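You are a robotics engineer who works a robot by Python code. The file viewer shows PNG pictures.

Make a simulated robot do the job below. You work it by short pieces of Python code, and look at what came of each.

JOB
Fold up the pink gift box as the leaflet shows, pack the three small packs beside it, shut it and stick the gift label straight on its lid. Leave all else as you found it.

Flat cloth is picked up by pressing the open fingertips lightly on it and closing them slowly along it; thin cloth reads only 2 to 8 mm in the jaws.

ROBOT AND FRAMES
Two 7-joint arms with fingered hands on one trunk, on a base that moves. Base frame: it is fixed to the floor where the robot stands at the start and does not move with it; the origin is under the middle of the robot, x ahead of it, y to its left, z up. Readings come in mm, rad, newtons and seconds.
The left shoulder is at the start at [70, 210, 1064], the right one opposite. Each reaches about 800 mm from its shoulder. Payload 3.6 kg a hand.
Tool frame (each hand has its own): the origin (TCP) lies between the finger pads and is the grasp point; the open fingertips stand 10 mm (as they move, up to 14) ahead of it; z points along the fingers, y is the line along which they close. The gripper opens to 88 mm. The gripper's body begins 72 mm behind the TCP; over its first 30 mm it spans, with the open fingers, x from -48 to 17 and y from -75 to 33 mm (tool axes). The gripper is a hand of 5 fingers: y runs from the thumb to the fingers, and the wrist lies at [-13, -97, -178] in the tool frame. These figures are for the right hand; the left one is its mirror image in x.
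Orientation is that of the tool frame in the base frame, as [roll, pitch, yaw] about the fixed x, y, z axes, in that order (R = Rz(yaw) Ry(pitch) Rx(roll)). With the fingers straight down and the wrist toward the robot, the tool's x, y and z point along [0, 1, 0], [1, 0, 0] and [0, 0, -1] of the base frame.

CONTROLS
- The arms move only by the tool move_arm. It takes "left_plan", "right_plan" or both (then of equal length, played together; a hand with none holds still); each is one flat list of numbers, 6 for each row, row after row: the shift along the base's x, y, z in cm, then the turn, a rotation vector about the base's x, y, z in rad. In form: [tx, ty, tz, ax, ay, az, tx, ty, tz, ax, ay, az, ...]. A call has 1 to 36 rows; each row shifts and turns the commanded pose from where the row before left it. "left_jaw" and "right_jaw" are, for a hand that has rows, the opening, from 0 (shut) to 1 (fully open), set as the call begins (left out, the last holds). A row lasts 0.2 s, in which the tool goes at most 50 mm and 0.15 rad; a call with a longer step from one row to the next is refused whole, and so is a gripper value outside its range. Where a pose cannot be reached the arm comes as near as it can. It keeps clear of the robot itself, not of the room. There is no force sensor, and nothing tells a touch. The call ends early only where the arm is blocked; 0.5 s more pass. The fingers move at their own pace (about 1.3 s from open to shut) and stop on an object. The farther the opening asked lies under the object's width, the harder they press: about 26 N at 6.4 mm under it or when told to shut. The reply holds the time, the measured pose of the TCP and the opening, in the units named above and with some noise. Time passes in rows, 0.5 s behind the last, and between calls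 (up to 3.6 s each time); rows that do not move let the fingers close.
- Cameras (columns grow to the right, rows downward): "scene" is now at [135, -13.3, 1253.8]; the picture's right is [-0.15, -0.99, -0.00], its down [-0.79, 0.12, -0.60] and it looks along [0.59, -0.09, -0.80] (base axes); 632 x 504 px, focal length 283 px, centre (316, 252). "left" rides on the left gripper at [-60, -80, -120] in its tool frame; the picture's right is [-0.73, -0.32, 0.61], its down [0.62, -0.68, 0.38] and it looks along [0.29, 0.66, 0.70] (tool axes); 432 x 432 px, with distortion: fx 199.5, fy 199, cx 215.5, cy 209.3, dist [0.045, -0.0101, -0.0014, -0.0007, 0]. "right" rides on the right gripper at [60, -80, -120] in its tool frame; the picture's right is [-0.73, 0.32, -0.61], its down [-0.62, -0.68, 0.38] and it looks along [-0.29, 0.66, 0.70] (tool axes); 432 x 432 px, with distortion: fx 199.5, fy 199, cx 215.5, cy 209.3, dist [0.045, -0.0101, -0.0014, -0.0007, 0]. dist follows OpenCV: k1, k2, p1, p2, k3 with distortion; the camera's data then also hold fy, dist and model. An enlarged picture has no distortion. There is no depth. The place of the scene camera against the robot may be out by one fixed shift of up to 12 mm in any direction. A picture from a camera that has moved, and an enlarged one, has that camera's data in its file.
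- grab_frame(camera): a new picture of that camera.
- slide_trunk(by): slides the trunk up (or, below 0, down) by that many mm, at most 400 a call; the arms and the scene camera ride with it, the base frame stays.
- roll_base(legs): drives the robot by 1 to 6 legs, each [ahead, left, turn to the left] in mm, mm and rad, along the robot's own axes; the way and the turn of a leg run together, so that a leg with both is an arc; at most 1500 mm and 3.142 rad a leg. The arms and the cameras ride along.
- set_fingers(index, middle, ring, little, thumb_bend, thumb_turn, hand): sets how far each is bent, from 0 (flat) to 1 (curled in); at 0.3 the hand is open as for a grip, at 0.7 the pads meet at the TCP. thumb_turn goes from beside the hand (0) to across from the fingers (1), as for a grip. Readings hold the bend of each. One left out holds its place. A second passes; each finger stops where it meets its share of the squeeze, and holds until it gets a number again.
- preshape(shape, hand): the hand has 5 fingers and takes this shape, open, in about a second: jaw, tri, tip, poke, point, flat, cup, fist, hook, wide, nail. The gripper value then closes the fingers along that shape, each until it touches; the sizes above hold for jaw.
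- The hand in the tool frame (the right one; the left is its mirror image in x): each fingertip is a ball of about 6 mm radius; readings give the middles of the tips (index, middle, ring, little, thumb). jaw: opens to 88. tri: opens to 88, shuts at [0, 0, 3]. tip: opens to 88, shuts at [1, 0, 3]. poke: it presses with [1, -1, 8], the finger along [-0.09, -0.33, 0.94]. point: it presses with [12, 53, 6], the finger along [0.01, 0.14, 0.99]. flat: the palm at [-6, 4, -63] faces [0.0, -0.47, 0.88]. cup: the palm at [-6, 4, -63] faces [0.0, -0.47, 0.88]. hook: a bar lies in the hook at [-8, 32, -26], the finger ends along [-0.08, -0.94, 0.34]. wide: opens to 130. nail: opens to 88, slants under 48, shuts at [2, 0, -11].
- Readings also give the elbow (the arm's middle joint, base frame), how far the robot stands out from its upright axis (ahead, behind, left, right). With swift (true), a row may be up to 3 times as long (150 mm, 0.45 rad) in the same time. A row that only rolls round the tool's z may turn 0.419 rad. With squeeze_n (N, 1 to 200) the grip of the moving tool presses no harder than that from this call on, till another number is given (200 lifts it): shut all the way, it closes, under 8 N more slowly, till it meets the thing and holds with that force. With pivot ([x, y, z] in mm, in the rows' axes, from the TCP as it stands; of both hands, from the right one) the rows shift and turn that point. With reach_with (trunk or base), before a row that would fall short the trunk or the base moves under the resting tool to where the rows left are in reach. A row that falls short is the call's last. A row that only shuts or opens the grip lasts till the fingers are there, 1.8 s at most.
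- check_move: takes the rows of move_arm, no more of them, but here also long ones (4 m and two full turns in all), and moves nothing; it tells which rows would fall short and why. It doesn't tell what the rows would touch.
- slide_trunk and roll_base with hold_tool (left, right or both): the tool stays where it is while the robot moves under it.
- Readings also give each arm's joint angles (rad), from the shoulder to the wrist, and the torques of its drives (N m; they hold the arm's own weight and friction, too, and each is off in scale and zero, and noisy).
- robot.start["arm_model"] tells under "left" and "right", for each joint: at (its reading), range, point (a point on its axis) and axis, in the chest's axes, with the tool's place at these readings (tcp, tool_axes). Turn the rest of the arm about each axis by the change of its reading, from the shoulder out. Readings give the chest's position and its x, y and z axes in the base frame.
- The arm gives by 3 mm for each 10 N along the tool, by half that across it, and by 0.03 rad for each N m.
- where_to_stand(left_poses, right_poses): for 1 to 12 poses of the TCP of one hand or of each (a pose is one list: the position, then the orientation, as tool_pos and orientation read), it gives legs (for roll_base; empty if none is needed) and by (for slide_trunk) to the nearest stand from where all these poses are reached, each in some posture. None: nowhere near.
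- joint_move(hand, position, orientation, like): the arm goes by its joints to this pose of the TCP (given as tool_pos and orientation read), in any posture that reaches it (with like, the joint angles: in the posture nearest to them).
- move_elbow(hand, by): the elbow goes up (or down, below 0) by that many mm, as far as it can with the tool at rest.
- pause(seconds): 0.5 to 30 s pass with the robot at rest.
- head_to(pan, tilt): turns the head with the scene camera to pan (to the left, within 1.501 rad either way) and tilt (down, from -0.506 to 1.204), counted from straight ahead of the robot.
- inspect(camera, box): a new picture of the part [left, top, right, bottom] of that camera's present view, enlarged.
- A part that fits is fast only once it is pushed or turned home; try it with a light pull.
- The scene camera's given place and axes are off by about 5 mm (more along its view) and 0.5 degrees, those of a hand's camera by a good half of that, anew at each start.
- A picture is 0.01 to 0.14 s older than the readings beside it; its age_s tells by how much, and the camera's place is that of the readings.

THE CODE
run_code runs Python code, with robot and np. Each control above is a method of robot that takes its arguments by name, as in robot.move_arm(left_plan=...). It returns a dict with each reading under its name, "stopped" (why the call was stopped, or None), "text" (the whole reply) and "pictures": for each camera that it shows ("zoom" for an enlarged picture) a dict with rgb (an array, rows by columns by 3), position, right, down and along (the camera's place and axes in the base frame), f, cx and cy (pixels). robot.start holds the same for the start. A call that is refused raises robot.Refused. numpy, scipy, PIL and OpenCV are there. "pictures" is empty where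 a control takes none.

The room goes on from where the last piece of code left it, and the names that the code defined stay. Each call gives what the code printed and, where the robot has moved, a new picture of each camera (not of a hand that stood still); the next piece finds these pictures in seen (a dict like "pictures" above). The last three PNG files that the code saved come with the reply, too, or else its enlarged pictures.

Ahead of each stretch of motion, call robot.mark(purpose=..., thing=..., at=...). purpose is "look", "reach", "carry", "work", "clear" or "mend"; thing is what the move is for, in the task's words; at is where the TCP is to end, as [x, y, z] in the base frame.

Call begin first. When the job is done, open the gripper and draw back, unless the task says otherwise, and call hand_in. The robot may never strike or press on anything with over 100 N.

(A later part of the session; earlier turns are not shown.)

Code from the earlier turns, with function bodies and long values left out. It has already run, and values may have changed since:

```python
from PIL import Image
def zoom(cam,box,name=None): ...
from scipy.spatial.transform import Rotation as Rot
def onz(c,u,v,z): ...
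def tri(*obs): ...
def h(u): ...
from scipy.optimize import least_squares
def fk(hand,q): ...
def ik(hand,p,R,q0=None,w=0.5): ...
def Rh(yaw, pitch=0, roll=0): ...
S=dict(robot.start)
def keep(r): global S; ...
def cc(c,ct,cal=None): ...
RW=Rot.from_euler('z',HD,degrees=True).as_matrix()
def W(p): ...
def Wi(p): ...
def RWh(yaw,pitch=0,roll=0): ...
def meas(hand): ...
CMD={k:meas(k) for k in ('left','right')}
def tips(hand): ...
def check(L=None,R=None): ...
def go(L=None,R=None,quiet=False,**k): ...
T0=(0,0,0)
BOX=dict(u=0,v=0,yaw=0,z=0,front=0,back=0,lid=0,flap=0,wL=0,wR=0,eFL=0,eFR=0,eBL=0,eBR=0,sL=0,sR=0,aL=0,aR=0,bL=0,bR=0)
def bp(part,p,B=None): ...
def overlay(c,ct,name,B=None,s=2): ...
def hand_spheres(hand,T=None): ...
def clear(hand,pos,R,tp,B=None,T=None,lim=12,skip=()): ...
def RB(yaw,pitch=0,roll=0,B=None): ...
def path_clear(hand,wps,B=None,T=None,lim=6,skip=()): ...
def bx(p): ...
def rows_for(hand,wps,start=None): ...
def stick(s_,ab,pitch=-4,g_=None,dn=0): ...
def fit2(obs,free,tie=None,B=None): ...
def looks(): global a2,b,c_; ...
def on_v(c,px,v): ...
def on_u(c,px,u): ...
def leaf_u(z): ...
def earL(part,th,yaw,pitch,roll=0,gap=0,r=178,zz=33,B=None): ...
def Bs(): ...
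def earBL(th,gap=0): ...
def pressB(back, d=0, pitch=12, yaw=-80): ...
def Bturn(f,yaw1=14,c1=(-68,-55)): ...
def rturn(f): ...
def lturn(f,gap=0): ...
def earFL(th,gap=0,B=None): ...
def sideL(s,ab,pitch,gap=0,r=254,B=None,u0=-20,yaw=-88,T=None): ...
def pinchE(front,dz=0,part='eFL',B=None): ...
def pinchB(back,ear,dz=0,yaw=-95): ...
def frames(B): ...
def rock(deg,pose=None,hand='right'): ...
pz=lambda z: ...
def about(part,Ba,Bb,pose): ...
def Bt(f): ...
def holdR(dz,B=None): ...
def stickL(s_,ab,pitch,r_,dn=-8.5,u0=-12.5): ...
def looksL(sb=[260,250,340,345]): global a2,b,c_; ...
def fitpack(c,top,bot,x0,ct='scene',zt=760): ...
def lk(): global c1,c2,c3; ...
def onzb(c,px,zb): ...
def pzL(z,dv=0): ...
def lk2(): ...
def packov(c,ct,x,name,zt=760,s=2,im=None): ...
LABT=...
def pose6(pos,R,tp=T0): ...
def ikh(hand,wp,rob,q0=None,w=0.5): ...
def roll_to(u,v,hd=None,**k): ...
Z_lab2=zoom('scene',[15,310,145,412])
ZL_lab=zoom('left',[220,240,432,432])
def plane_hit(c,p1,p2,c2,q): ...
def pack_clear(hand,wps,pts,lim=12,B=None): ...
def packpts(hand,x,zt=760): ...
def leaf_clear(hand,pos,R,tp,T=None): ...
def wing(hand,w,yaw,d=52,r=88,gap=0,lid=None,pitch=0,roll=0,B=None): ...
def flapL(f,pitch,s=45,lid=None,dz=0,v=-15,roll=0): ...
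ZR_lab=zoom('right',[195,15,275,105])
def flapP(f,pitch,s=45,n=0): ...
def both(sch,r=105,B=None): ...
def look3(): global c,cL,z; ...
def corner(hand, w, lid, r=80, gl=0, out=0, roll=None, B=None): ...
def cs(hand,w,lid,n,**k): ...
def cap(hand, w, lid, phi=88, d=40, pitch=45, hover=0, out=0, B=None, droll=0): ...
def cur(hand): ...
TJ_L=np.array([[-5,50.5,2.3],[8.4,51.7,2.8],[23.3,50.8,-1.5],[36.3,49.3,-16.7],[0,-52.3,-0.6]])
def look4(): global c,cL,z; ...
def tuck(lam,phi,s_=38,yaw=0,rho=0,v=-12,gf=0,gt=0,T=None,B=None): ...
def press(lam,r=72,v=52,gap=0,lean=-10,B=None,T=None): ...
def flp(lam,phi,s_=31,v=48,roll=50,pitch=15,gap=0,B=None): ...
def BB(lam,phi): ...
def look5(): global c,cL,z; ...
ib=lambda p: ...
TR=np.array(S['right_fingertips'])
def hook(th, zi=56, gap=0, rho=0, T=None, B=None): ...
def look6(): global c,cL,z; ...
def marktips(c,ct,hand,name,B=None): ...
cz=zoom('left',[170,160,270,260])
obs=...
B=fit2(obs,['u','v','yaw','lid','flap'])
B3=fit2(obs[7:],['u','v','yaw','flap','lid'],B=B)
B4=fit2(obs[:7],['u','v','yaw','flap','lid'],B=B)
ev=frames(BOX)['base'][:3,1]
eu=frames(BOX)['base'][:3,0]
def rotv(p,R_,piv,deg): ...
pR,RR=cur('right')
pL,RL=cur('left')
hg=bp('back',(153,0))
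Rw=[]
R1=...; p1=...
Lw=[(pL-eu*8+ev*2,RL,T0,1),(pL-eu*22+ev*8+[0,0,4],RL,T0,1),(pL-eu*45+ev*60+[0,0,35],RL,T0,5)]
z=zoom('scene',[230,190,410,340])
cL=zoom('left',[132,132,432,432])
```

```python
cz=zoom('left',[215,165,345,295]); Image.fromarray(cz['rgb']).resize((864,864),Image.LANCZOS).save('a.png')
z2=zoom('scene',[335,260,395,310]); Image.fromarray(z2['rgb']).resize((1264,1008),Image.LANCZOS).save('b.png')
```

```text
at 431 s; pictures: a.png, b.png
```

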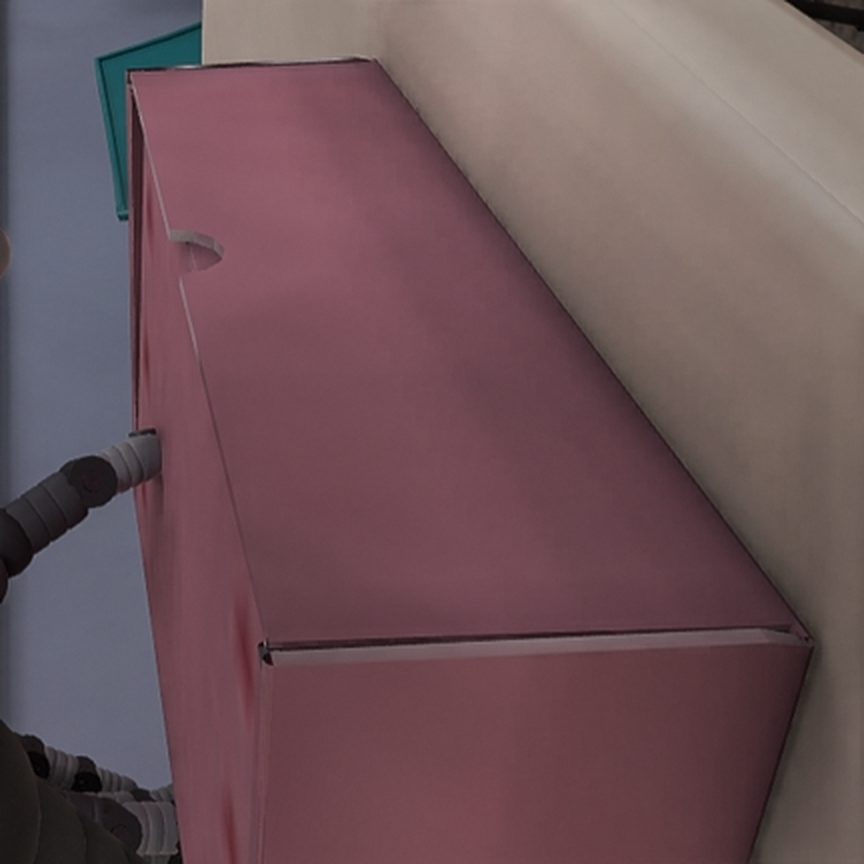

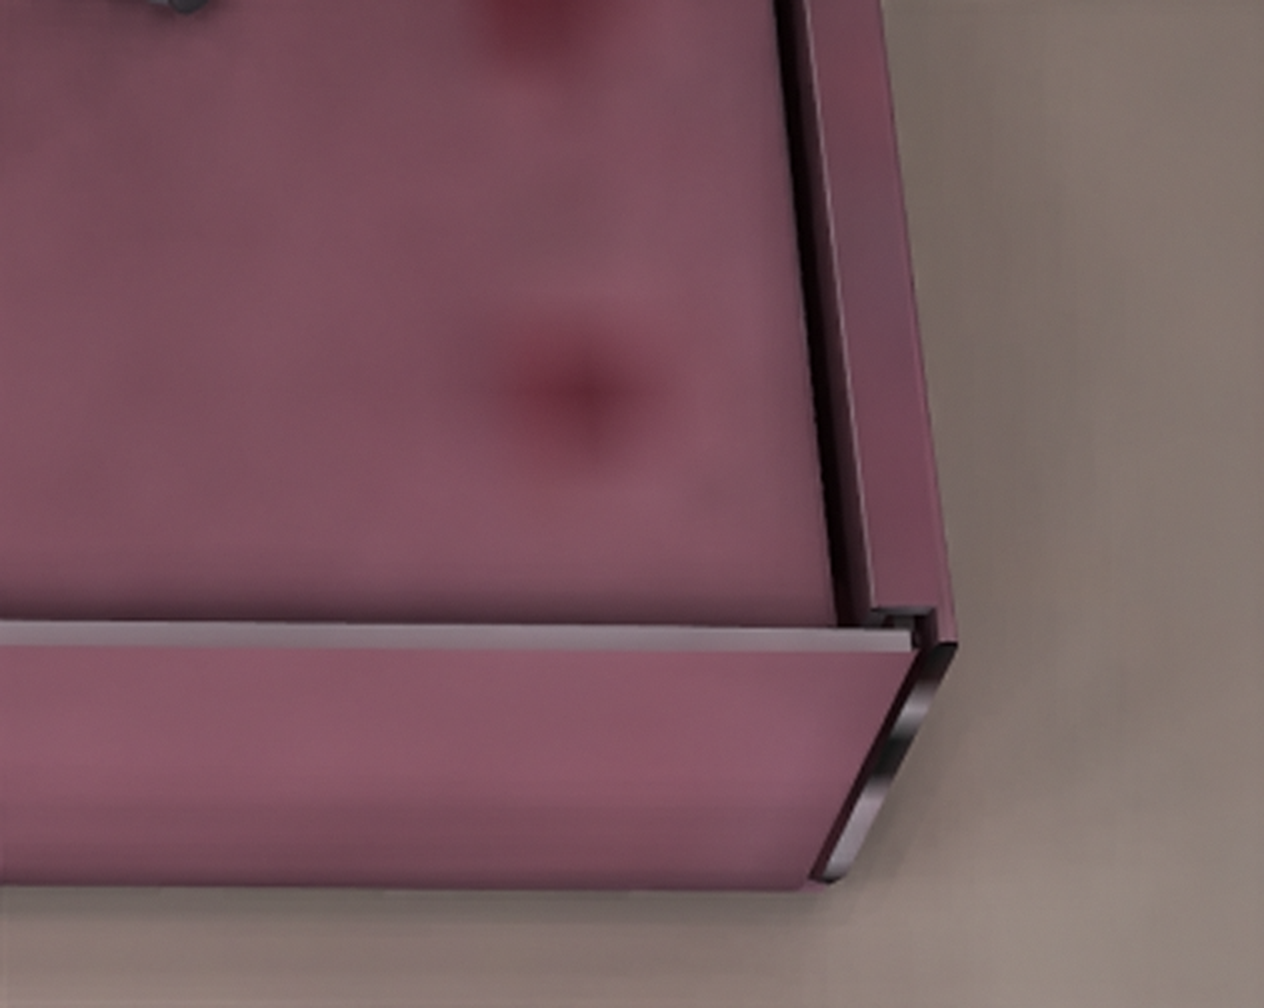

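```python
Z_lab4=zoom('scene',[100,235,200,315]); 
def sv(c,name): 
    im=Image.fromarray(c['rgb']); im.resize((im.width*2,im.height*2),Image.LANCZOS).save(name)
sv(Z_lab4,'a.png'); sv(ZL_lab,'b.png'); sv(ZR_lab,'c.png')
for n,ct in (('Z_lab4','scene'),('Z_label1','scene'),('Z_lab2','scene'),('Z_lab3','scene'),('ZL_lab','left'),('ZR_lab','right')):
    print(n,Wi(globals()[n]['position']).round(),round(globals()[n]['f']))
print(LABT)
```

```text
Z_lab4 [-273.  283. 1389.] 1784
Z_label1 [-336.    3. 1393.] 1784
Z_lab2 [ -85.  198. 1393.] 1377
Z_lab3 [-270.  280. 1391.] 1784
ZL_lab [ -34.  622. 1032.] 421
ZR_lab [  74.  -41. 1029.] 1012
[[  59.8   18.9]
 [  58.9  -59. ]
 [ -59.5  -59.5]
 [ -59.3   18.4]
 [  80.7  115.9]
 [  80.5 -115.7]
 [ -79.3 -115.7]
 [ -79.4  116.1]]
at 431 s; pictures: a.png, b.png, c.png
```

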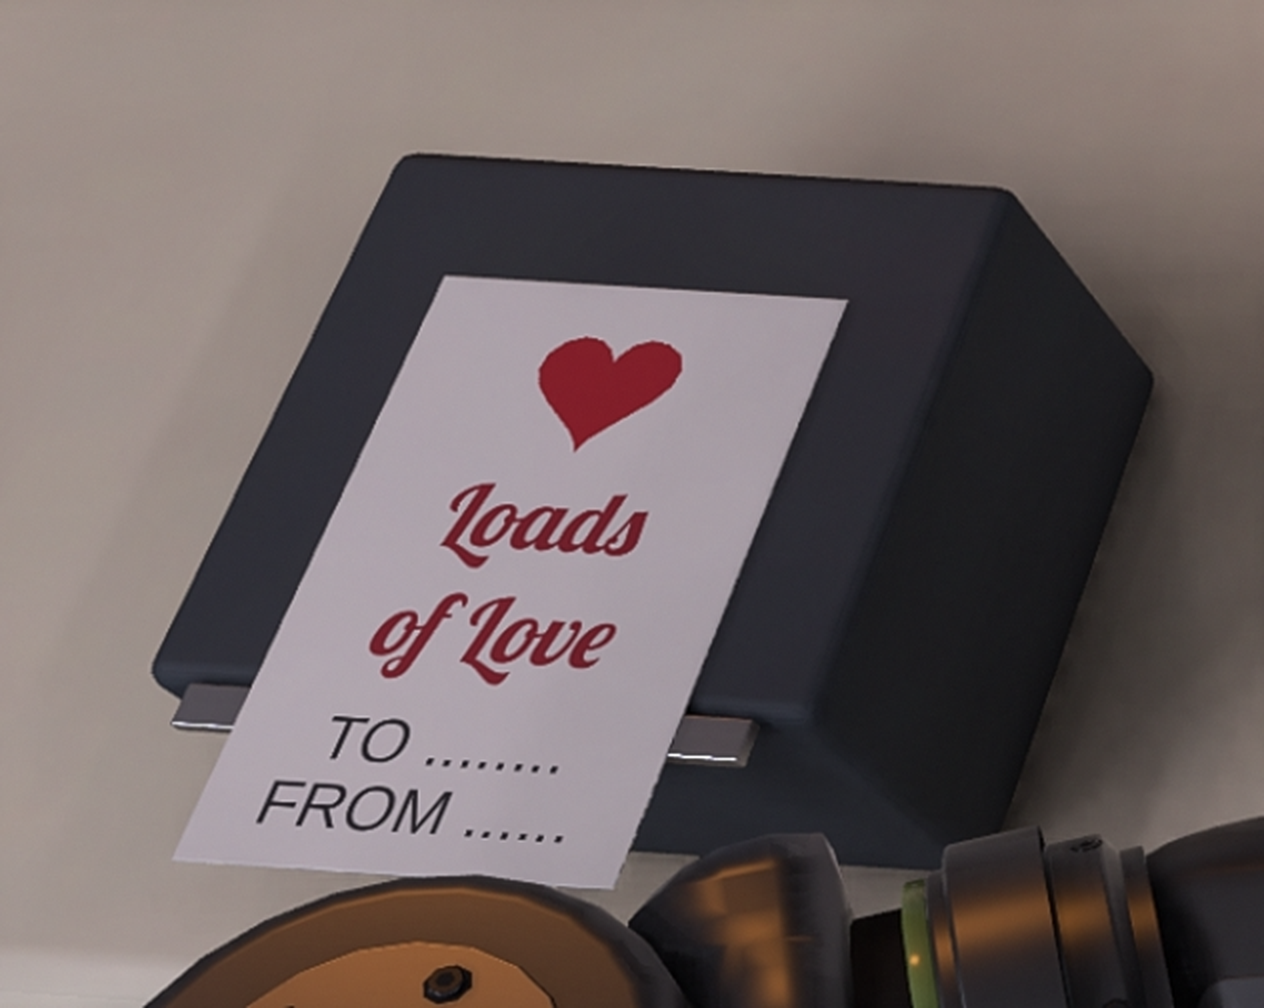

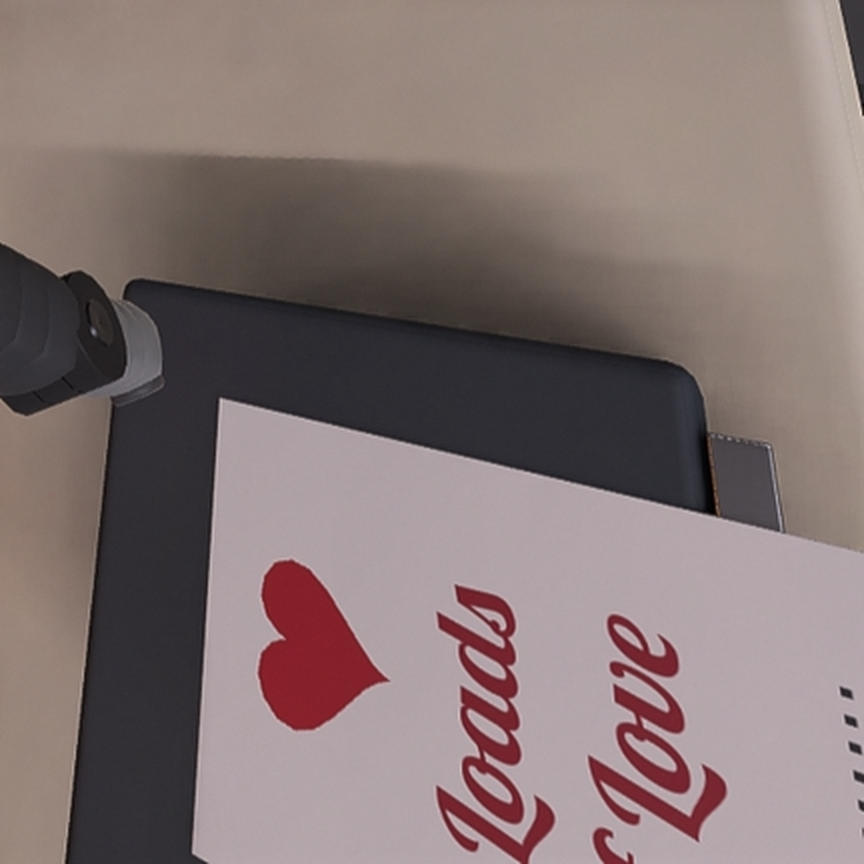

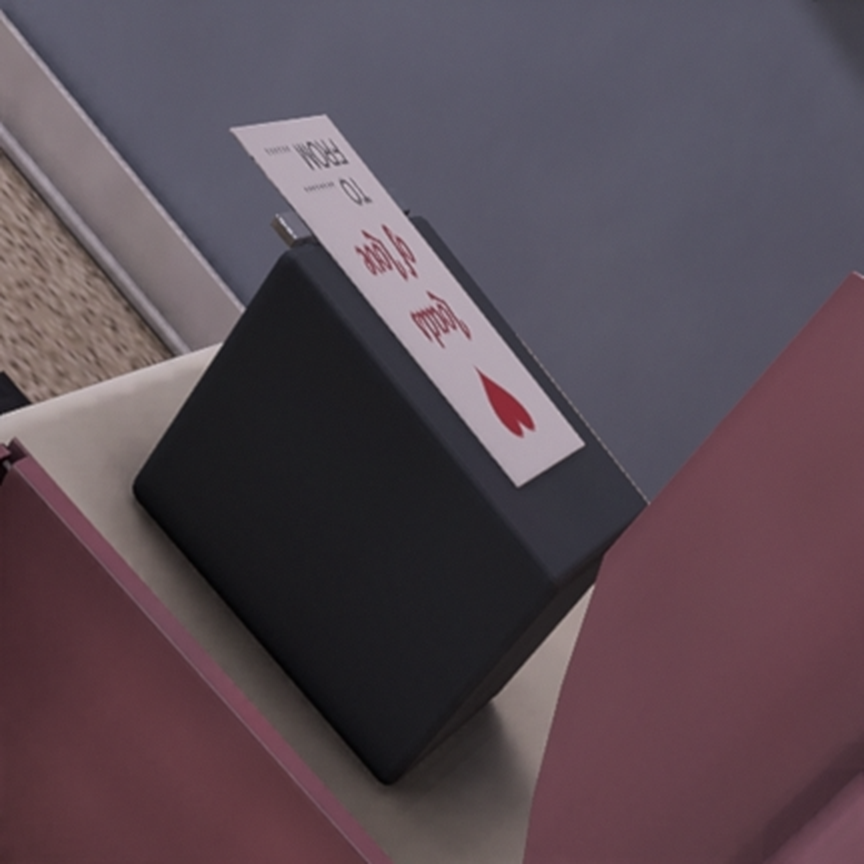

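```python
cS=cc(Z_lab4,'scene'); cS2=cc(Z_lab2,'scene'); cLl=cc(ZL_lab,'left'); cRl=cc(ZR_lab,'right')
def T2(*o):
    x,e=tri(*[(c,h(a),h(b)) for c,a,b in o]); return Wi(x),e
LC={}
LC['FR']=T2((cS,849,300),(cS2,811,313),(cLl,220,398),(cRl,518,487))
LC['FL']=T2((cS,444,276),(cLl,192,852),(cRl,586,444))
LC['NR']=T2((cS,613,888),(cS2,519,946),(cRl,230,129))
LC['NL']=T2((cS,173,860),(cS2,118,912),(cRl,326,115))
LC['lipR']=T2((cS,744,762),(cLl,772,443),(cRl,275,217))
LC['lipRb']=T2((cS,755,720),(cLl,709,433),(cRl,298,242))
for k,v in LC.items(): print(k,v[0].round(1),v[1])
P={k:v[0] for k,v in LC.items()}
print(np.linalg.norm(P['FR']-P['NR']),np.linalg.norm(P['FL']-P['NL']),np.linalg.norm(P['FR']-P['FL']),np.linalg.norm(P['NR']-P['NL']))
print('yaw',np.degrees(np.arctan2(*(P['FR']-P['NR'])[[1,0]])),np.degrees(np.arctan2(*(P['FL']-P['NL'])[[1,0]])))
print('block front right bottom',Wi(onz(cS,h(985),h(868),760)).round(), 'table edge',Wi(onz(cS,h(50),h(960),760)).round())
```

```text
FR [ 51.6 625.4 839.2] [1.6, 1.1, 0.5, 2.3]
FL [ 56.6 700.9 839.8] [2.1, 0.0, 2.1]
NR [-61.5 632.3 839.3] [1.6, 1.0, 2.4]
NL [-56.7 707.4 839.6] [2.0, 0.8, 2.6]
lipR [-38.  619.2 837.8] [2.2, 0.2, 2.2]
lipRb [-30.2 619.2 838.2] [2.3, 0.3, 2.5]
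113.26832104088646 113.42730535999961 75.70599645956145 75.26066987680989
yaw -3.510201386091502 -3.286465244796766
block front right bottom [-29. 612. 760.] table edge [-48. 782. 760.]
at 431 s; pictures: none, as the robot has not moved
```

```python
obs=[(z,'scene','front',(-152,-120.5,-1.2),(1033,684)),(z,'scene','base',(-83.5,-120.5,-2.5),(993,766)),(z,'scene','back',(153,122,-2.5),(315,273)),
(cL,'left','front',(-152,120.5,-1.2),(357,381)),(cL,'left','front',(-152,-120.5,-1.2),(299,128)),(cL,'left','base',(-83,126,-2.5),(603,379))]
BOX.update(fit2(obs,['u','v','yaw'])); BOX.update(lid=93.3,flap=88)
LN=(P['NR']+P['NL'])/2; LYAW=-3.4
def lab_pick(psi,th,ins=9,dz=0):
    e=np.array([np.cos(np.radians(LYAW)),np.sin(np.radians(LYAW)),0]); return (LN+e*ins+[0,0,dz],RWh(LYAW+psi,90-th),T0)
def lab_place(psi,tilt=18):
    R=RW@Rot.from_euler('z',BOX['yaw'],degrees=True).as_matrix()@Rot.from_euler('y',tilt,degrees=True).as_matrix()@Rh(psi,90)
    return (bx((56.6-104*np.cos(np.radians(tilt)),-20,73+104*np.sin(np.radians(tilt)))),R,T0)
def rpress(u,lean,yaw=90): return (bx((u,-20,84)),RB(yaw,0,-lean),T0)
res=[]
q0L=np.array([0.2,0.5,-0.5,1.6,0.5,0.3,0.]); 
for ru in (-520,-570,-620):
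 for rv in (284,350,420):
  for rz in (1210,1110,1010):
   for psi in (0,-20):
    rob=(ru,rv,rz); o=[ikh('left',lab_pick(psi,8),rob,q0L),ikh('left',lab_place(psi),rob,q0L),ikh('right',rpress(50,25),rob)]
    sc=min(float(x[2]) if x[1]<1 else -x[1] for x in o); res.append((sc,rob,psi,[x[0].round(1).tolist() for x in o],[x[-1] for x in o]))
res.sort(key=lambda x:-x[0])
for r_ in res[:14]: print(r_)
```

```text
{'u': 53.4, 'v': 265.3, 'yaw': 0.7} res mm [-0.1 -0.6  0.3  1.8  1.1 -2.2  2.5 -1.1  1.1  1.9  2.8 -1.1]
(0.52, (-520, 284, 1010), -20, [[-0.5, 1.0, 0.2, 1.8, 0.5, 0.8, 0.5], [0.3, 0.2, -0.8, 2.0, 2.0, 0.6, -1.7], [1.5, 0.5, -1.5, 1.4, 1.7, -0.9, -0.9]], [426, 378, 499])
(0.46, (-520, 350, 1010), -20, [[-0.4, 0.9, 0.0, 1.9, 0.7, 0.7, 0.2], [0.4, 0.1, -1.0, 1.8, 1.9, 0.7, -1.7], [1.5, 0.7, -1.5, 1.4, 1.8, -0.9, -1.1]], [389, 413, 494])
(0.46, (-570, 284, 1010), -20, [[-0.2, 1.0, -0.0, 1.6, 0.5, 0.8, 0.5], [0.4, 0.2, -0.8, 1.8, 2.0, 0.6, -1.6], [1.5, 0.4, -1.4, 1.0, 1.8, -1.0, -1.2]], [456, 416, 549])
(0.45, (-520, 350, 1110), -20, [[-0.3, 0.7, -0.1, 1.6, 0.4, 0.9, 0.4], [0.3, 0.0, -1.0, 1.6, 1.4, 0.7, -1.2], [1.4, 0.6, -1.6, 1.4, 1.9, -0.7, -1.2]], [458, 466, 503])
(0.44, (-520, 284, 1110), -20, [[-0.3, 0.7, 0.1, 1.4, 0.1, 1.0, 0.7], [0.2, 0.2, -0.8, 1.7, 1.4, 0.6, -1.2], [1.3, 0.5, -1.5, 1.3, 1.6, -0.7, -1.0]], [490, 435, 508])
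(0.44, (-570, 284, 1110), -20, [[-0.0, 0.6, 0.0, 1.3, 0.0, 1.0, 0.8], [0.3, 0.2, -0.8, 1.5, 1.4, 0.6, -1.1], [1.4, 0.3, -1.5, 1.0, 1.8, -0.8, -1.3]], [516, 469, 557])
(0.44, (-570, 350, 1010), -20, [[-0.2, 0.9, -0.1, 1.8, 0.6, 0.6, 0.3], [0.5, 0.0, -0.9, 1.6, 1.9, 0.7, -1.6], [1.5, 0.5, -1.5, 1.1, 1.9, -1.0, -1.3]], [421, 448, 544])
(0.42, (-520, 284, 1110), 0, [[-0.4, 0.7, -0.0, 1.6, 0.7, 0.8, -0.0], [0.2, 0.0, -0.9, 1.6, 1.4, 0.9, -1.5], [1.3, 0.5, -1.5, 1.3, 1.6, -0.7, -1.0]], [450, 452, 508])
(0.41, (-520, 284, 1010), 0, [[-0.5, 0.7, 0.2, 2.0, 0.8, 0.5, -0.1], [0.3, 0.0, -0.9, 1.9, 1.8, 0.9, -1.9], [1.5, 0.5, -1.5, 1.4, 1.7, -0.9, -0.9]], [379, 399, 499])
(0.41, (-570, 284, 1010), 0, [[-0.3, 0.8, 0.1, 1.8, 0.9, 0.5, -0.1], [0.4, 0.0, -0.8, 1.7, 1.8, 0.9, -1.8], [1.5, 0.4, -1.4, 1.0, 1.8, -1.0, -1.2]], [410, 433, 549])
(0.41, (-570, 350, 1110), -20, [[-0.1, 0.7, -0.2, 1.5, 0.3, 0.9, 0.4], [0.4, 0.0, -0.9, 1.4, 1.4, 0.7, -1.1], [1.4, 0.5, -1.5, 1.0, 2.0, -0.8, -1.4]], [486, 498, 552])
(0.4, (-570, 284, 1110), 0, [[-0.2, 0.7, -0.1, 1.5, 0.6, 0.8, 0.0], [0.3, 0.0, -0.9, 1.5, 1.5, 0.9, -1.4], [1.4, 0.3, -1.5, 1.0, 1.8, -0.8, -1.3]], [476, 483, 557])
(0.31, (-520, 420, 1010), -20, [[-0.3, 0.8, -0.1, 2.1, 0.8, 0.6, -0.0], [0.5, -0.1, -1.1, 1.6, 1.8, 0.9, -1.6], [1.5, 0.8, -1.4, 1.4, 1.9, -1.0, -1.3]], [359, 458, 498])
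(0.31, (-620, 284, 1010), 0, [[-0.0, 0.8, -0.0, 1.7, 0.8, 0.5, -0.1], [0.6, 0.0, -0.8, 1.5, 1.8, 0.9, -1.7], [1.5, 0.1, -1.2, 0.4, 1.8, -1.1, -1.5]], [443, 471, 598])
at 431 s; pictures: none, as the robot has not moved
```

```python
pR,RR=cur('right')
Rw=[(pR+[2,0,12],RR,T0,2),(pR+[4,-5,60],RR,T0,2),(np.array([95,110,1000.]),RB(80,0,-10),T0,6)]
check(None,Rw)
robot.mark(purpose='clear',thing='lid of the gift box',at=[float(x) for x in W(Rw[-1][0])])
go(None,Rw)
z=zoom('scene',[230,190,410,340]); overlay(z,'scene','a.png')
cz=zoom('left',[215,165,345,295]); sv(cz,'b.png')
```

```text
11 rows: every row is in reach
right fingertips at the last pose, as now bent (base frame): [[653.0, -264.0, 997.0], [667.0, -262.0, 997.0], [680.0, -261.0, 1004.0], [690.0, -263.0, 1022.0], [662.0, -365.0, 999.0]]
right tcp [ 95.  109.  999.6] err [-0.  -1.  -0.4] rot [-0.1 -0.  -0.1] w 90.0 elbow [-157.1 -180.8 1206.1]
   tips [[98.9, 160.0, 997.2], [112.3, 158.7, 997.8], [125.8, 156.7, 1004.4], [135.1, 152.8, 1022.8], [86.5, 57.9, 998.6]]
   q [1.567, 1.059, -1.674, 1.904, 1.803, -0.85, -0.73] tq [10.73, -0.41, 6.92, -0.1, 0.14, 0.35, 0.0] bend [0.29, 0.29, 0.29, 0.28, 0.27, 0.97]
at 434 s; pictures: scene, right, a.png, b.png
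```

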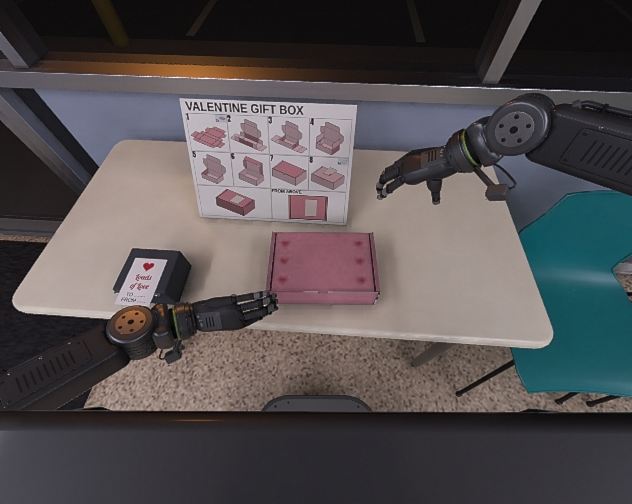

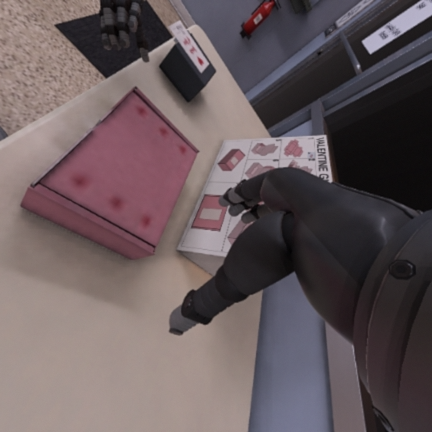

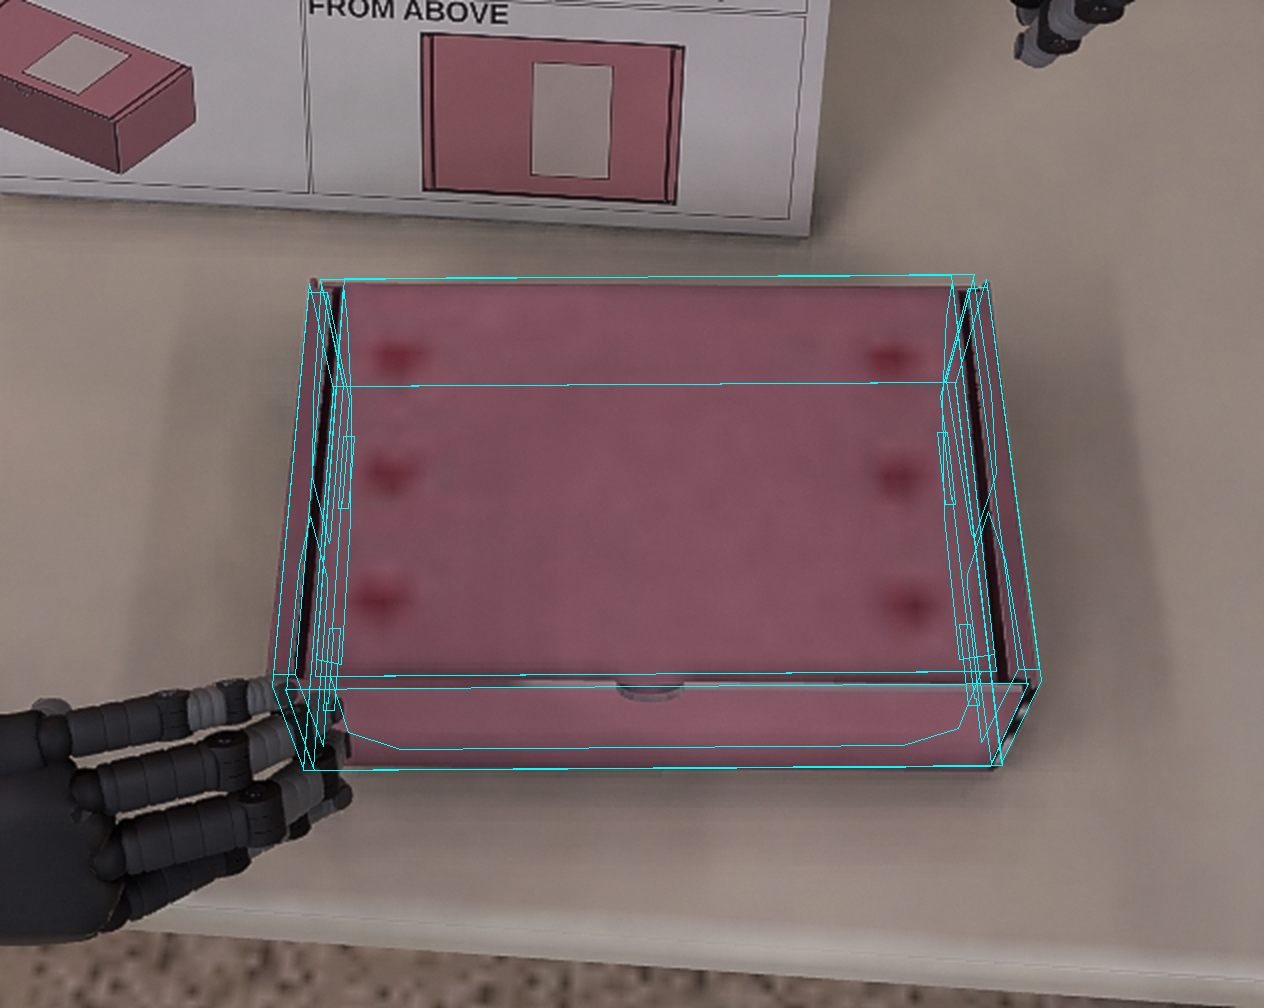

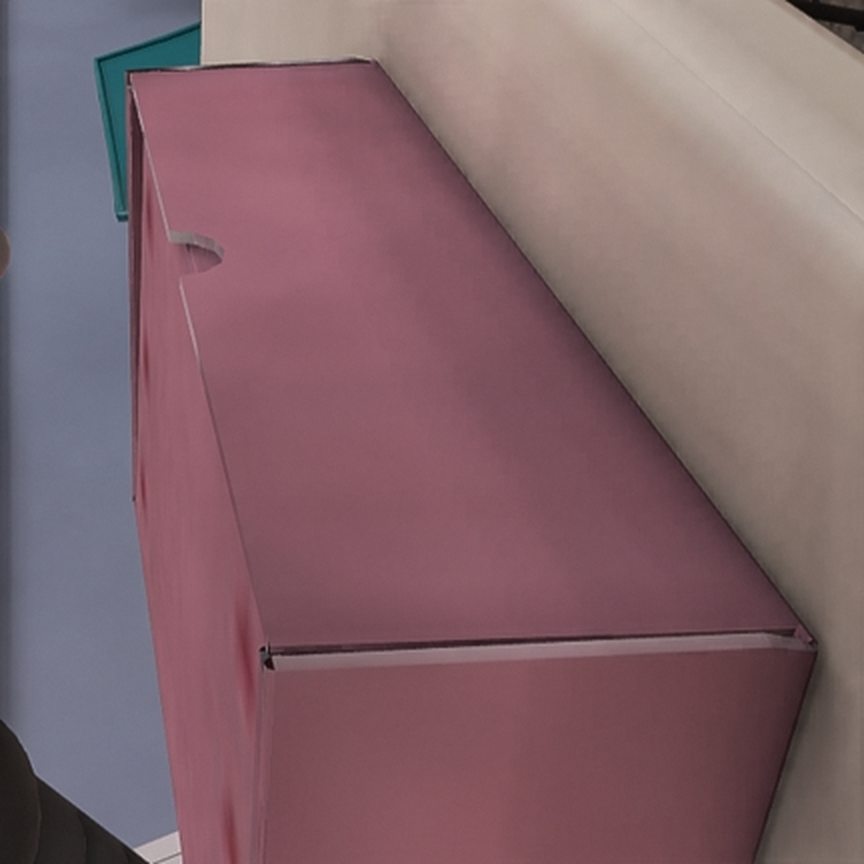

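```python
Zb_R=zoom('right',[10,70,220,280]); sv(Zb_R,'c.png'); Zb_S=z; Zb_L=cz
robot.mark(purpose='reach',thing='gift label (stand for it)',at=[float(x) for x in W(lab_pick(-12,8)[0])])
roll_to(-530,275)
keep(robot.slide_trunk(by=-110))
for hand in ('left','right'): CMD[hand]=meas(hand)
print(Wi(S['chest position']).round(),Wi(S['left_tool_pos']).round(),Wi(S['right_tool_pos']).round())
Z_lab5=zoom('scene',[80,150,220,260]); sv(Z_lab5,'a.png')
```

```text
robot [-529.5  269.2    0. ] 0.32 chest [-529.  272. 1211.]
[-528.  273. 1101.] [-191.  402.  755.] [-34. 100. 890.]
at 437 s; pictures: scene, right, left, c.png, a.png
```

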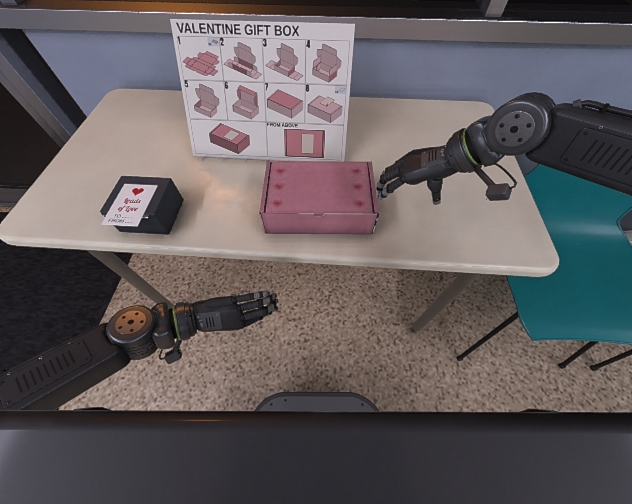

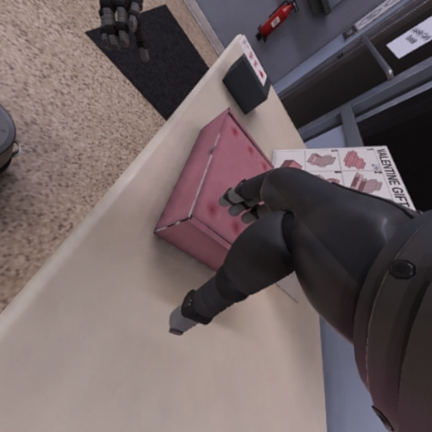

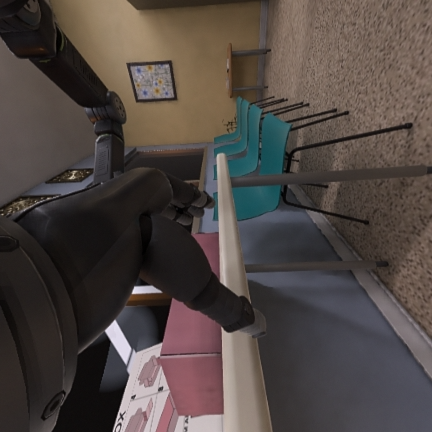

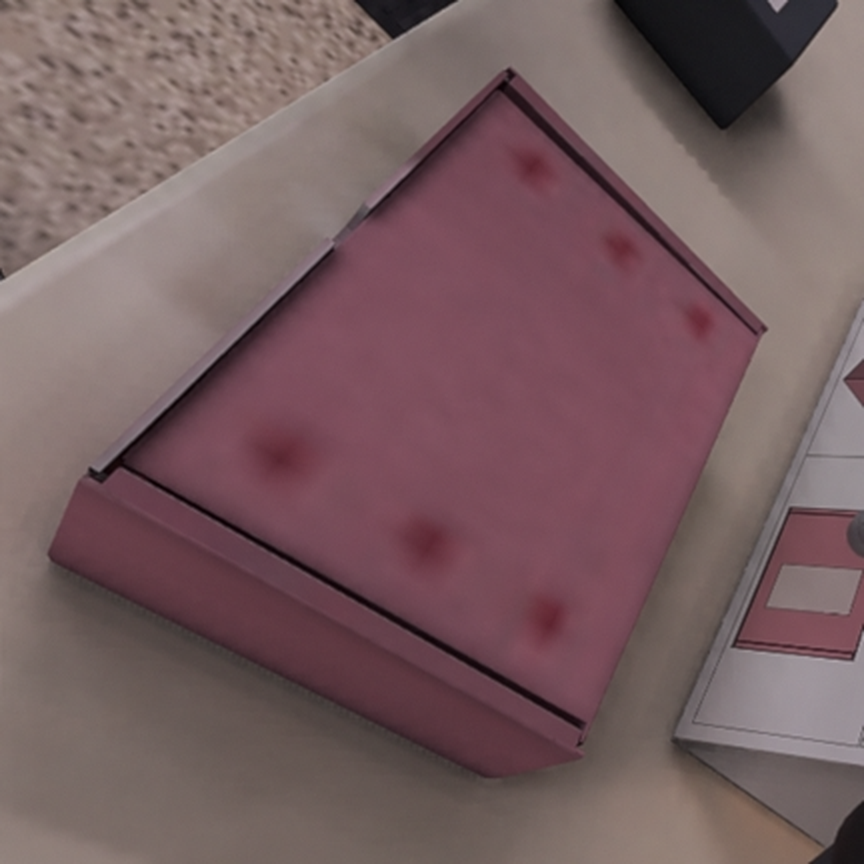

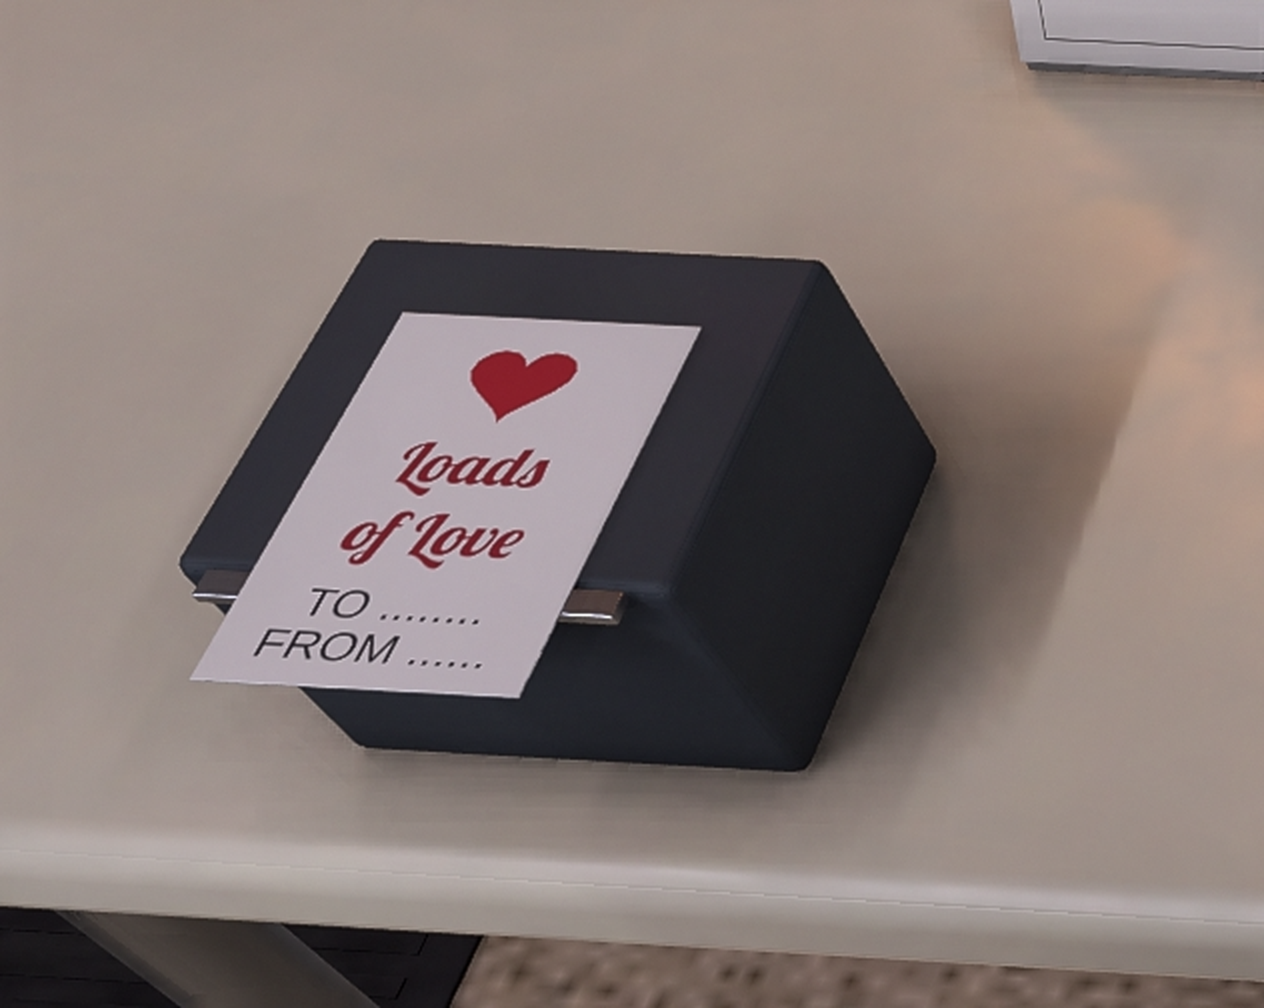

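```python
c5=cc(Z_lab5,'scene')
for k,px in (('FR',(701,326)),('FL',(403,312)),('NR',(520,697)),('NL',(190,679)),('lipR',(613,622))):
    print(k,Wi(onz(c5,h(px[0]),h(px[1]),P[k][2])).round(1),P[k].round(1))
PSI=-10
ap=lab_pick(PSI,8,ins=-32,dz=0)
pL,RL=cur('left')
Rm=RL@Rot.from_rotvec(Rot.from_matrix(RL.T@ap[1]).as_rotvec()*0.7).as_matrix()
Lw=[(np.array([-150,610,825.]),Rm,T0,7),(*ap,5)]
print(len(rows_for('left',Lw)[0])); path_clear('left',Lw,BOX,TJ_L,lim=25); check(Lw,None)
print(ikh('left',ap,(-529,270,1101)))
```

```text
FR [ 49.  624.4 839.2] [ 51.6 625.4 839.2]
FL [ 52.9 699.  839.8] [ 56.6 700.9 839.8]
NR [-64.4 630.9 839.3] [-61.5 632.3 839.3]
NL [-59.9 706.2 839.6] [-56.7 707.4 839.6]
lipR [-42.  618.  837.8] [-38.  619.2 837.8]
12
12 rows: every row is in reach
left fingertips at the last pose, as now bent (base frame): [[373.0, 194.0, 887.0], [374.0, 208.0, 888.0], [372.0, 222.0, 889.0], [356.0, 236.0, 890.0], [358.0, 200.0, 787.0]]
(array([-0.1,  0.1,  0.8,  1.6,  2.3, -1.1, -1.9]), np.float64(0.0), np.float64(0.35), 'elbow', array([-484.,  528.,  797.]), 'wrist', array([-273.,  728.,  768.]), 'd', 456)
at 437 s; pictures: scene
```

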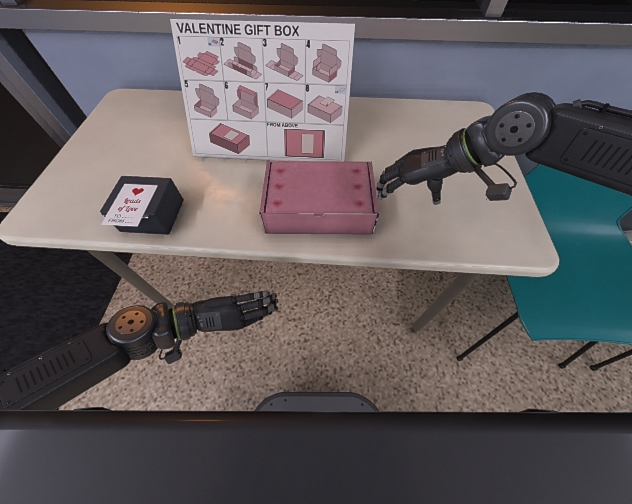

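```python
for psi in (-10,-20,0):
    ap=lab_pick(psi,8,ins=-32); pk=lab_pick(psi,8); pl=lab_place(psi)
    Rm=RL@Rot.from_rotvec(Rot.from_matrix(RL.T@ap[1]).as_rotvec()*0.7).as_matrix()
    Lt=[(np.array([-150,610,825.]),Rm,T0,7),(*ap,5),(*pk,1),(pk[0]+[-15,0,50],pk[1],T0,2),(pl[0]+[0,0,30],pl[1],T0,12),(*pl,1)]
    print(psi); check(Lt,None)
print(S['left_joint angles'])
```

```text
-10
28 rows: left hand would fall short: row 25, 26, 27 (row 25: the arm would meet the robot's body; short by 32.0 mm and 0.017 rad; another posture of the arm reaches the last pose; with reach_with the robot looks for a place from which the rows are in reach)
left fingertips at the last pose, as now bent (base frame): [[569.0, -200.0, 914.0], [568.0, -186.0, 914.0], [566.0, -172.0, 914.0], [549.0, -160.0, 917.0], [537.0, -202.0, 817.0]]
-20
28 rows: left hand would fall short: row 27 (row 27: the arm would meet the robot's body; short by 35.0 mm and 0.017 rad; another posture of the arm reaches the last pose; with reach_with the robot looks for a place from which the rows are in reach)
left fingertips at the last pose, as now bent (base frame): [[568.0, -200.0, 914.0], [570.0, -186.0, 914.0], [570.0, -172.0, 913.0], [555.0, -157.0, 915.0], [537.0, -202.0, 817.0]]
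0
29 rows: left hand would fall short: row 24, 25, 26, 27, 28 (row 24: the arm would meet the robot's body; short by 34.0 mm and 0.017 rad; another posture of the arm reaches the last pose; with reach_with the robot looks for a place from which the rows are in reach)
left fingertips at the last pose, as now bent (base frame): [[569.0, -200.0, 913.0], [566.0, -186.0, 914.0], [562.0, -173.0, 915.0], [543.0, -163.0, 919.0], [536.0, -202.0, 816.0]]
[-0.304, 1.073, -0.494, 2.166, 2.251, -0.367, -2.608]
at 437 s; pictures: scene
```

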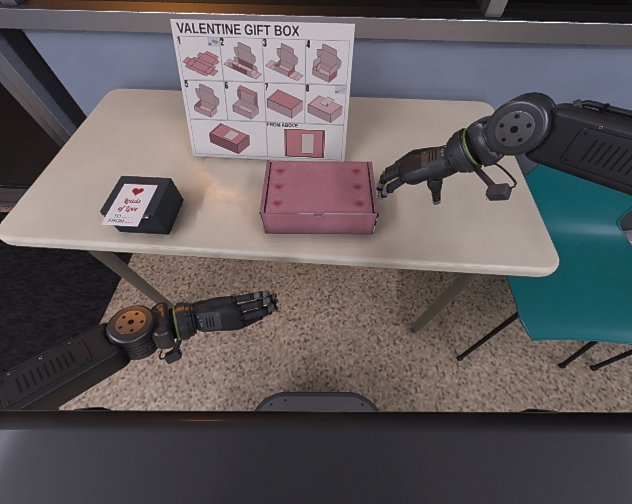

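```python
cp=np.array(S['chest position']); CA=np.array(S['chest axes']).T
qn=np.array(S['left_joint angles'])
def fkw(q):
    pp,RR_,pts=fk('left',q); return Wi(cp+CA@pp),CA@RR_,Wi(cp+CA@pts[3])
print(fkw(qn)[0].round(),Wi(S['left_tool_pos']).round())
PSI=-12
for ins in (-45,-70):
    ap=lab_pick(PSI,8,ins=ins)
    qt,e,mg=ik('left',CA.T@(W(ap[0])-cp),CA.T@ap[1],np.array([-0.3,0.7,0,1.5,0.6,0.8,0.1])); print(qt.round(2),e,mg)
    for t in np.linspace(0,1,11):
        p_,R_,el=fkw(qn+(qt-qn)*t); sp,lab=hand_spheres('left',TJ_L); Q=Wi(W(p_)+sp[:,:3]@R_.T)
        print(round(t,1),p_.round(),'max u',(Q[:,0]+sp[:,3]).max().round(),clear('left',p_,R_,T0,T=TJ_L,lim=40),el.round())
```

```text
[-193.  402.  754.] [-191.  402.  755.]
[-0.5  0.6  0.2  1.6  0.2  0.9  0.6] 0.001986352881771271 0.5154149669301553
0.0 [-193.  402.  754.] max u -171.0 {} [-485.  747.  942.]
0.1 [-152.  439.  738.] max u -135.0 {} [-490.  740.  932.]
0.2 [-115.  481.  734.] max u -86.0 {'table:f1': 8.9, 'table:f2': 6.2, 'table:f0': 17.6, 'table:f3': 23.2} [-495.  734.  924.]
0.3 [-84. 524. 740.] max u -49.0 {'table:f1': -1.4, 'table:f2': 10.7, 'table:f0': -6.4, 'table:f3': 28.1, 'table:thumb': 26.6} [-501.  727.  915.]
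0.4 [-62. 566. 754.] max u -24.0 {'table:f1': 18.3, 'table:f2': 29.3, 'table:f0': 9.9, 'table:palm': 37.5, 'table:thumb': 10.6} [-507.  719.  908.]
0.5 [-49. 603. 773.] max u -12.0 {'table:f0': 36.7, 'table:thumb': -1.9} [-513.  712.  900.]
0.6 [-45. 634. 795.] max u -12.0 {'table:thumb': -6.7} [-520.  704.  893.]
0.7 [-50. 657. 816.] max u -22.0 {'table:thumb': 2.0} [-527.  696.  887.]
0.8 [-62. 670. 832.] max u -40.0 {'table:thumb': 16.4} [-534.  687.  881.]
0.9 [-80. 675. 841.] max u -62.0 {'table:thumb': 29.3} [-542.  678.  876.]
1.0 [-104.  673.  839.] max u -86.0 {} [-549.  669.  871.]
[-0.6  0.6  0.3  1.7  0.1  0.9  0.6] 0.008686556260805814 0.49050384038160777
0.0 [-193.  402.  754.] max u -171.0 {} [-485.  747.  942.]
0.1 [-153.  439.  740.] max u -135.0 {} [-492.  739.  932.]
0.2 [-116.  480.  736.] max u -87.0 {'table:f1': 9.5, 'table:f2': 8.3, 'table:f0': 18.1, 'table:f3': 25.6} [-499.  732.  922.]
0.3 [-87. 524. 743.] max u -51.0 {'table:f1': 2.2, 'table:f2': 14.1, 'table:f0': -6.3, 'table:f3': 31.4, 'table:thumb': 27.9} [-506.  724.  914.]
0.4 [-66. 566. 757.] max u -28.0 {'table:f1': 22.8, 'table:f2': 33.6, 'table:f0': 14.5, 'table:thumb': 13.4} [-514.  716.  906.]
0.5 [-55. 605. 777.] max u -19.0 {'table:thumb': 4.6} [-523.  708.  898.]
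0.6 [-55. 637. 799.] max u -22.0 {'table:thumb': 2.2} [-532.  699.  892.]
0.7 [-63. 660. 820.] max u -37.0 {'table:thumb': 11.1} [-541.  689.  886.]
0.8 [-79. 673. 836.] max u -58.0 {'table:thumb': 27.9} [-551.  680.  881.]
0.9 [-102.  677.  843.] max u -84.0 {} [-561.  670.  876.]
1.0 [-129.  674.  839.] max u -111.0 {} [-571.  659.  873.]
at 437 s; pictures: none, as the robot has not moved
```

```python
ap=lab_pick(PSI,8,ins=-32); pk=lab_pick(PSI,8); pl=lab_place(PSI)
qt,e,mg=ik('left',CA.T@(W(ap[0])-cp),CA.T@ap[1],np.array([-0.3,0.7,0,1.5,0.6,0.8,0.1]))
def mkpath(N=13,lead=1.0):
    q=qn.copy(); out=[]; p0=cur('left')[0]
    for i in range(1,N+1):
        t=i/N; pt=p0+(ap[0]-p0)*np.array([t*t,1-(1-t)**1.6,1-(1-t)**1.4]); 
        qw=qn+(qt-qn)*t; qw[5]=qn[5]+(qt[5]-qn[5])*t**lead
        def f(x):
            qq=np.r_[x,qw[4:]]; return np.r_[fkw(qq)[0]-pt,30*(x-qw[:4])]
        x=least_squares(f,q[:4]).x; q=np.r_[x,qw[4:]]; p_,R_,el=fkw(q); out.append((pt,R_,T0,1))
    out[-1]=(*ap,1); return out
for lead in (1.0,0.7):
    Lw=mkpath(13,lead); n=len(rows_for('left',Lw)[0]); print(lead,n); path_clear('left',Lw,BOX,TJ_L,lim=20)
    check(Lw+[(*pk,1),(pk[0]+[-15,0,50],pk[1],T0,2),(pl[0]+[0,0,30],pl[1],T0,10),(*pl,1)],None)
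    print([np.round(np.degrees(Rot.from_matrix(a[1].T@b[1]).magnitude()),1) for a,b in zip(Lw[:-1],Lw[1:])])
```

```text
1.0 20
34 rows: left hand would fall short: row 31, 32, 33 (row 31: the arm would meet the robot's body; short by 8.0 mm and 0.0 rad; another posture of the arm reaches the last pose; with reach_with the robot looks for a place from which the rows are in reach)
left fingertips at the last pose, as now bent (base frame): [[568.0, -200.0, 914.0], [568.0, -186.0, 914.0], [565.0, -172.0, 914.0], [549.0, -159.0, 917.0], [536.0, -201.0, 817.0]]
[np.float64(6.6), np.float64(6.3), np.float64(4.5), np.float64(3.9), np.float64(4.1), np.float64(4.2), np.float64(4.4), np.float64(4.7), np.float64(5.1), np.float64(5.8), np.float64(7.2), np.float64(65.8)]
0.7 21
35 rows: left hand would fall short: row 33, 34 (row 33: the arm would meet the robot's body; short by 43.0 mm and 0.017 rad; another posture of the arm reaches the last pose; with reach_with the robot looks for a place from which the rows are in reach)
left fingertips at the last pose, as now bent (base frame): [[567.0, -200.0, 914.0], [567.0, -186.0, 914.0], [565.0, -172.0, 914.0], [549.0, -159.0, 918.0], [536.0, -201.0, 817.0]]
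[np.float64(6.0), np.float64(5.1), np.float64(3.2), np.float64(2.9), np.float64(3.2), np.float64(3.5), np.float64(3.7), np.float64(4.1), np.float64(4.5), np.float64(5.1), np.float64(6.5), np.float64(64.3)]
at 437 s; pictures: scene
```

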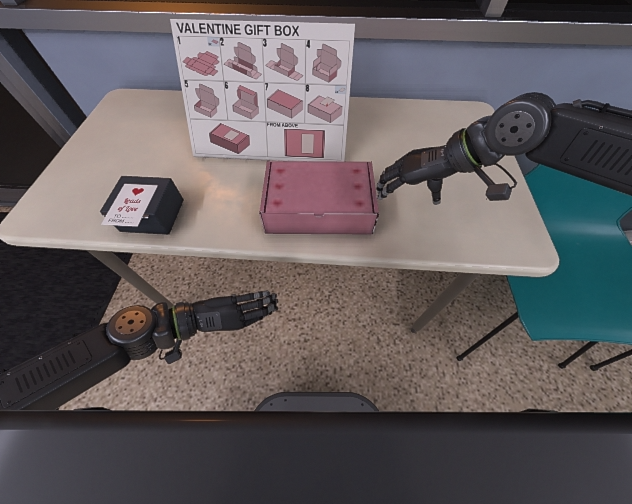

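```python
pL,RL=cur('left')
for psi in (-26,-32,-38):
    ap=lab_pick(psi,8,ins=-32); pk=lab_pick(psi,8); pl=lab_place(psi)
    Rm=RL@Rot.from_rotvec(Rot.from_matrix(RL.T@ap[1]).as_rotvec()*0.7).as_matrix()
    Lt=[(np.array([-150,610,825.]),Rm,T0,7),(*ap,5),(*pk,1),(pk[0]+[-15,0,50],pk[1],T0,2),(pl[0]+[0,0,30],pl[1],T0,12),(*pl,1),(pl[0]+[10,-20,-5],pl[1],T0,1),(pl[0]+[-50,20,0],pl[1],T0,2)]
    print(psi); check(Lt,None); print(ikh('left',pk,(-529,270,1101)))
```

```text
-26
31 rows: left hand would fall short: row 28, 29 (row 28: the arm would meet the robot's body; short by 19.0 mm and 0.0 rad; another posture of the arm reaches the last pose; with reach_with the robot looks for a place from which the rows are in reach)
left fingertips at the last pose, as now bent (base frame): [[514.0, -191.0, 914.0], [518.0, -177.0, 913.0], [519.0, -163.0, 912.0], [505.0, -147.0, 914.0], [484.0, -192.0, 817.0]]
(array([-0. ,  0.3,  0.6,  1.3,  2.4, -1.2, -1.9]), np.float64(0.0), np.float64(0.18), 'elbow', array([-438.,  597.,  817.]), 'wrist', array([-209.,  774.,  768.]), 'd', 511)
-32
31 rows: every row is in reach
left fingertips at the last pose, as now bent (base frame): [[514.0, -191.0, 914.0], [519.0, -178.0, 913.0], [521.0, -164.0, 911.0], [509.0, -146.0, 913.0], [484.0, -192.0, 817.0]]
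(array([ 0. ,  0.4,  0.5,  1.2,  2.5, -1.3, -1.9]), np.float64(0.0), np.float64(0.1), 'elbow', array([-429.,  621.,  829.]), 'wrist', array([-197.,  790.,  768.]), 'd', 526)
-38
31 rows: every row is in reach
left fingertips at the last pose, as now bent (base frame): [[513.0, -191.0, 915.0], [519.0, -178.0, 913.0], [523.0, -165.0, 911.0], [513.0, -146.0, 912.0], [484.0, -192.0, 817.0]]
(array([ 0.1,  0.5,  0.4,  1.1,  2.6, -1.4, -1.9]), np.float64(0.0), np.float64(0.01), 'elbow', array([-416.,  642.,  843.]), 'wrist', array([-184.,  805.,  768.]), 'd', 541)
at 437 s; pictures: scene
```

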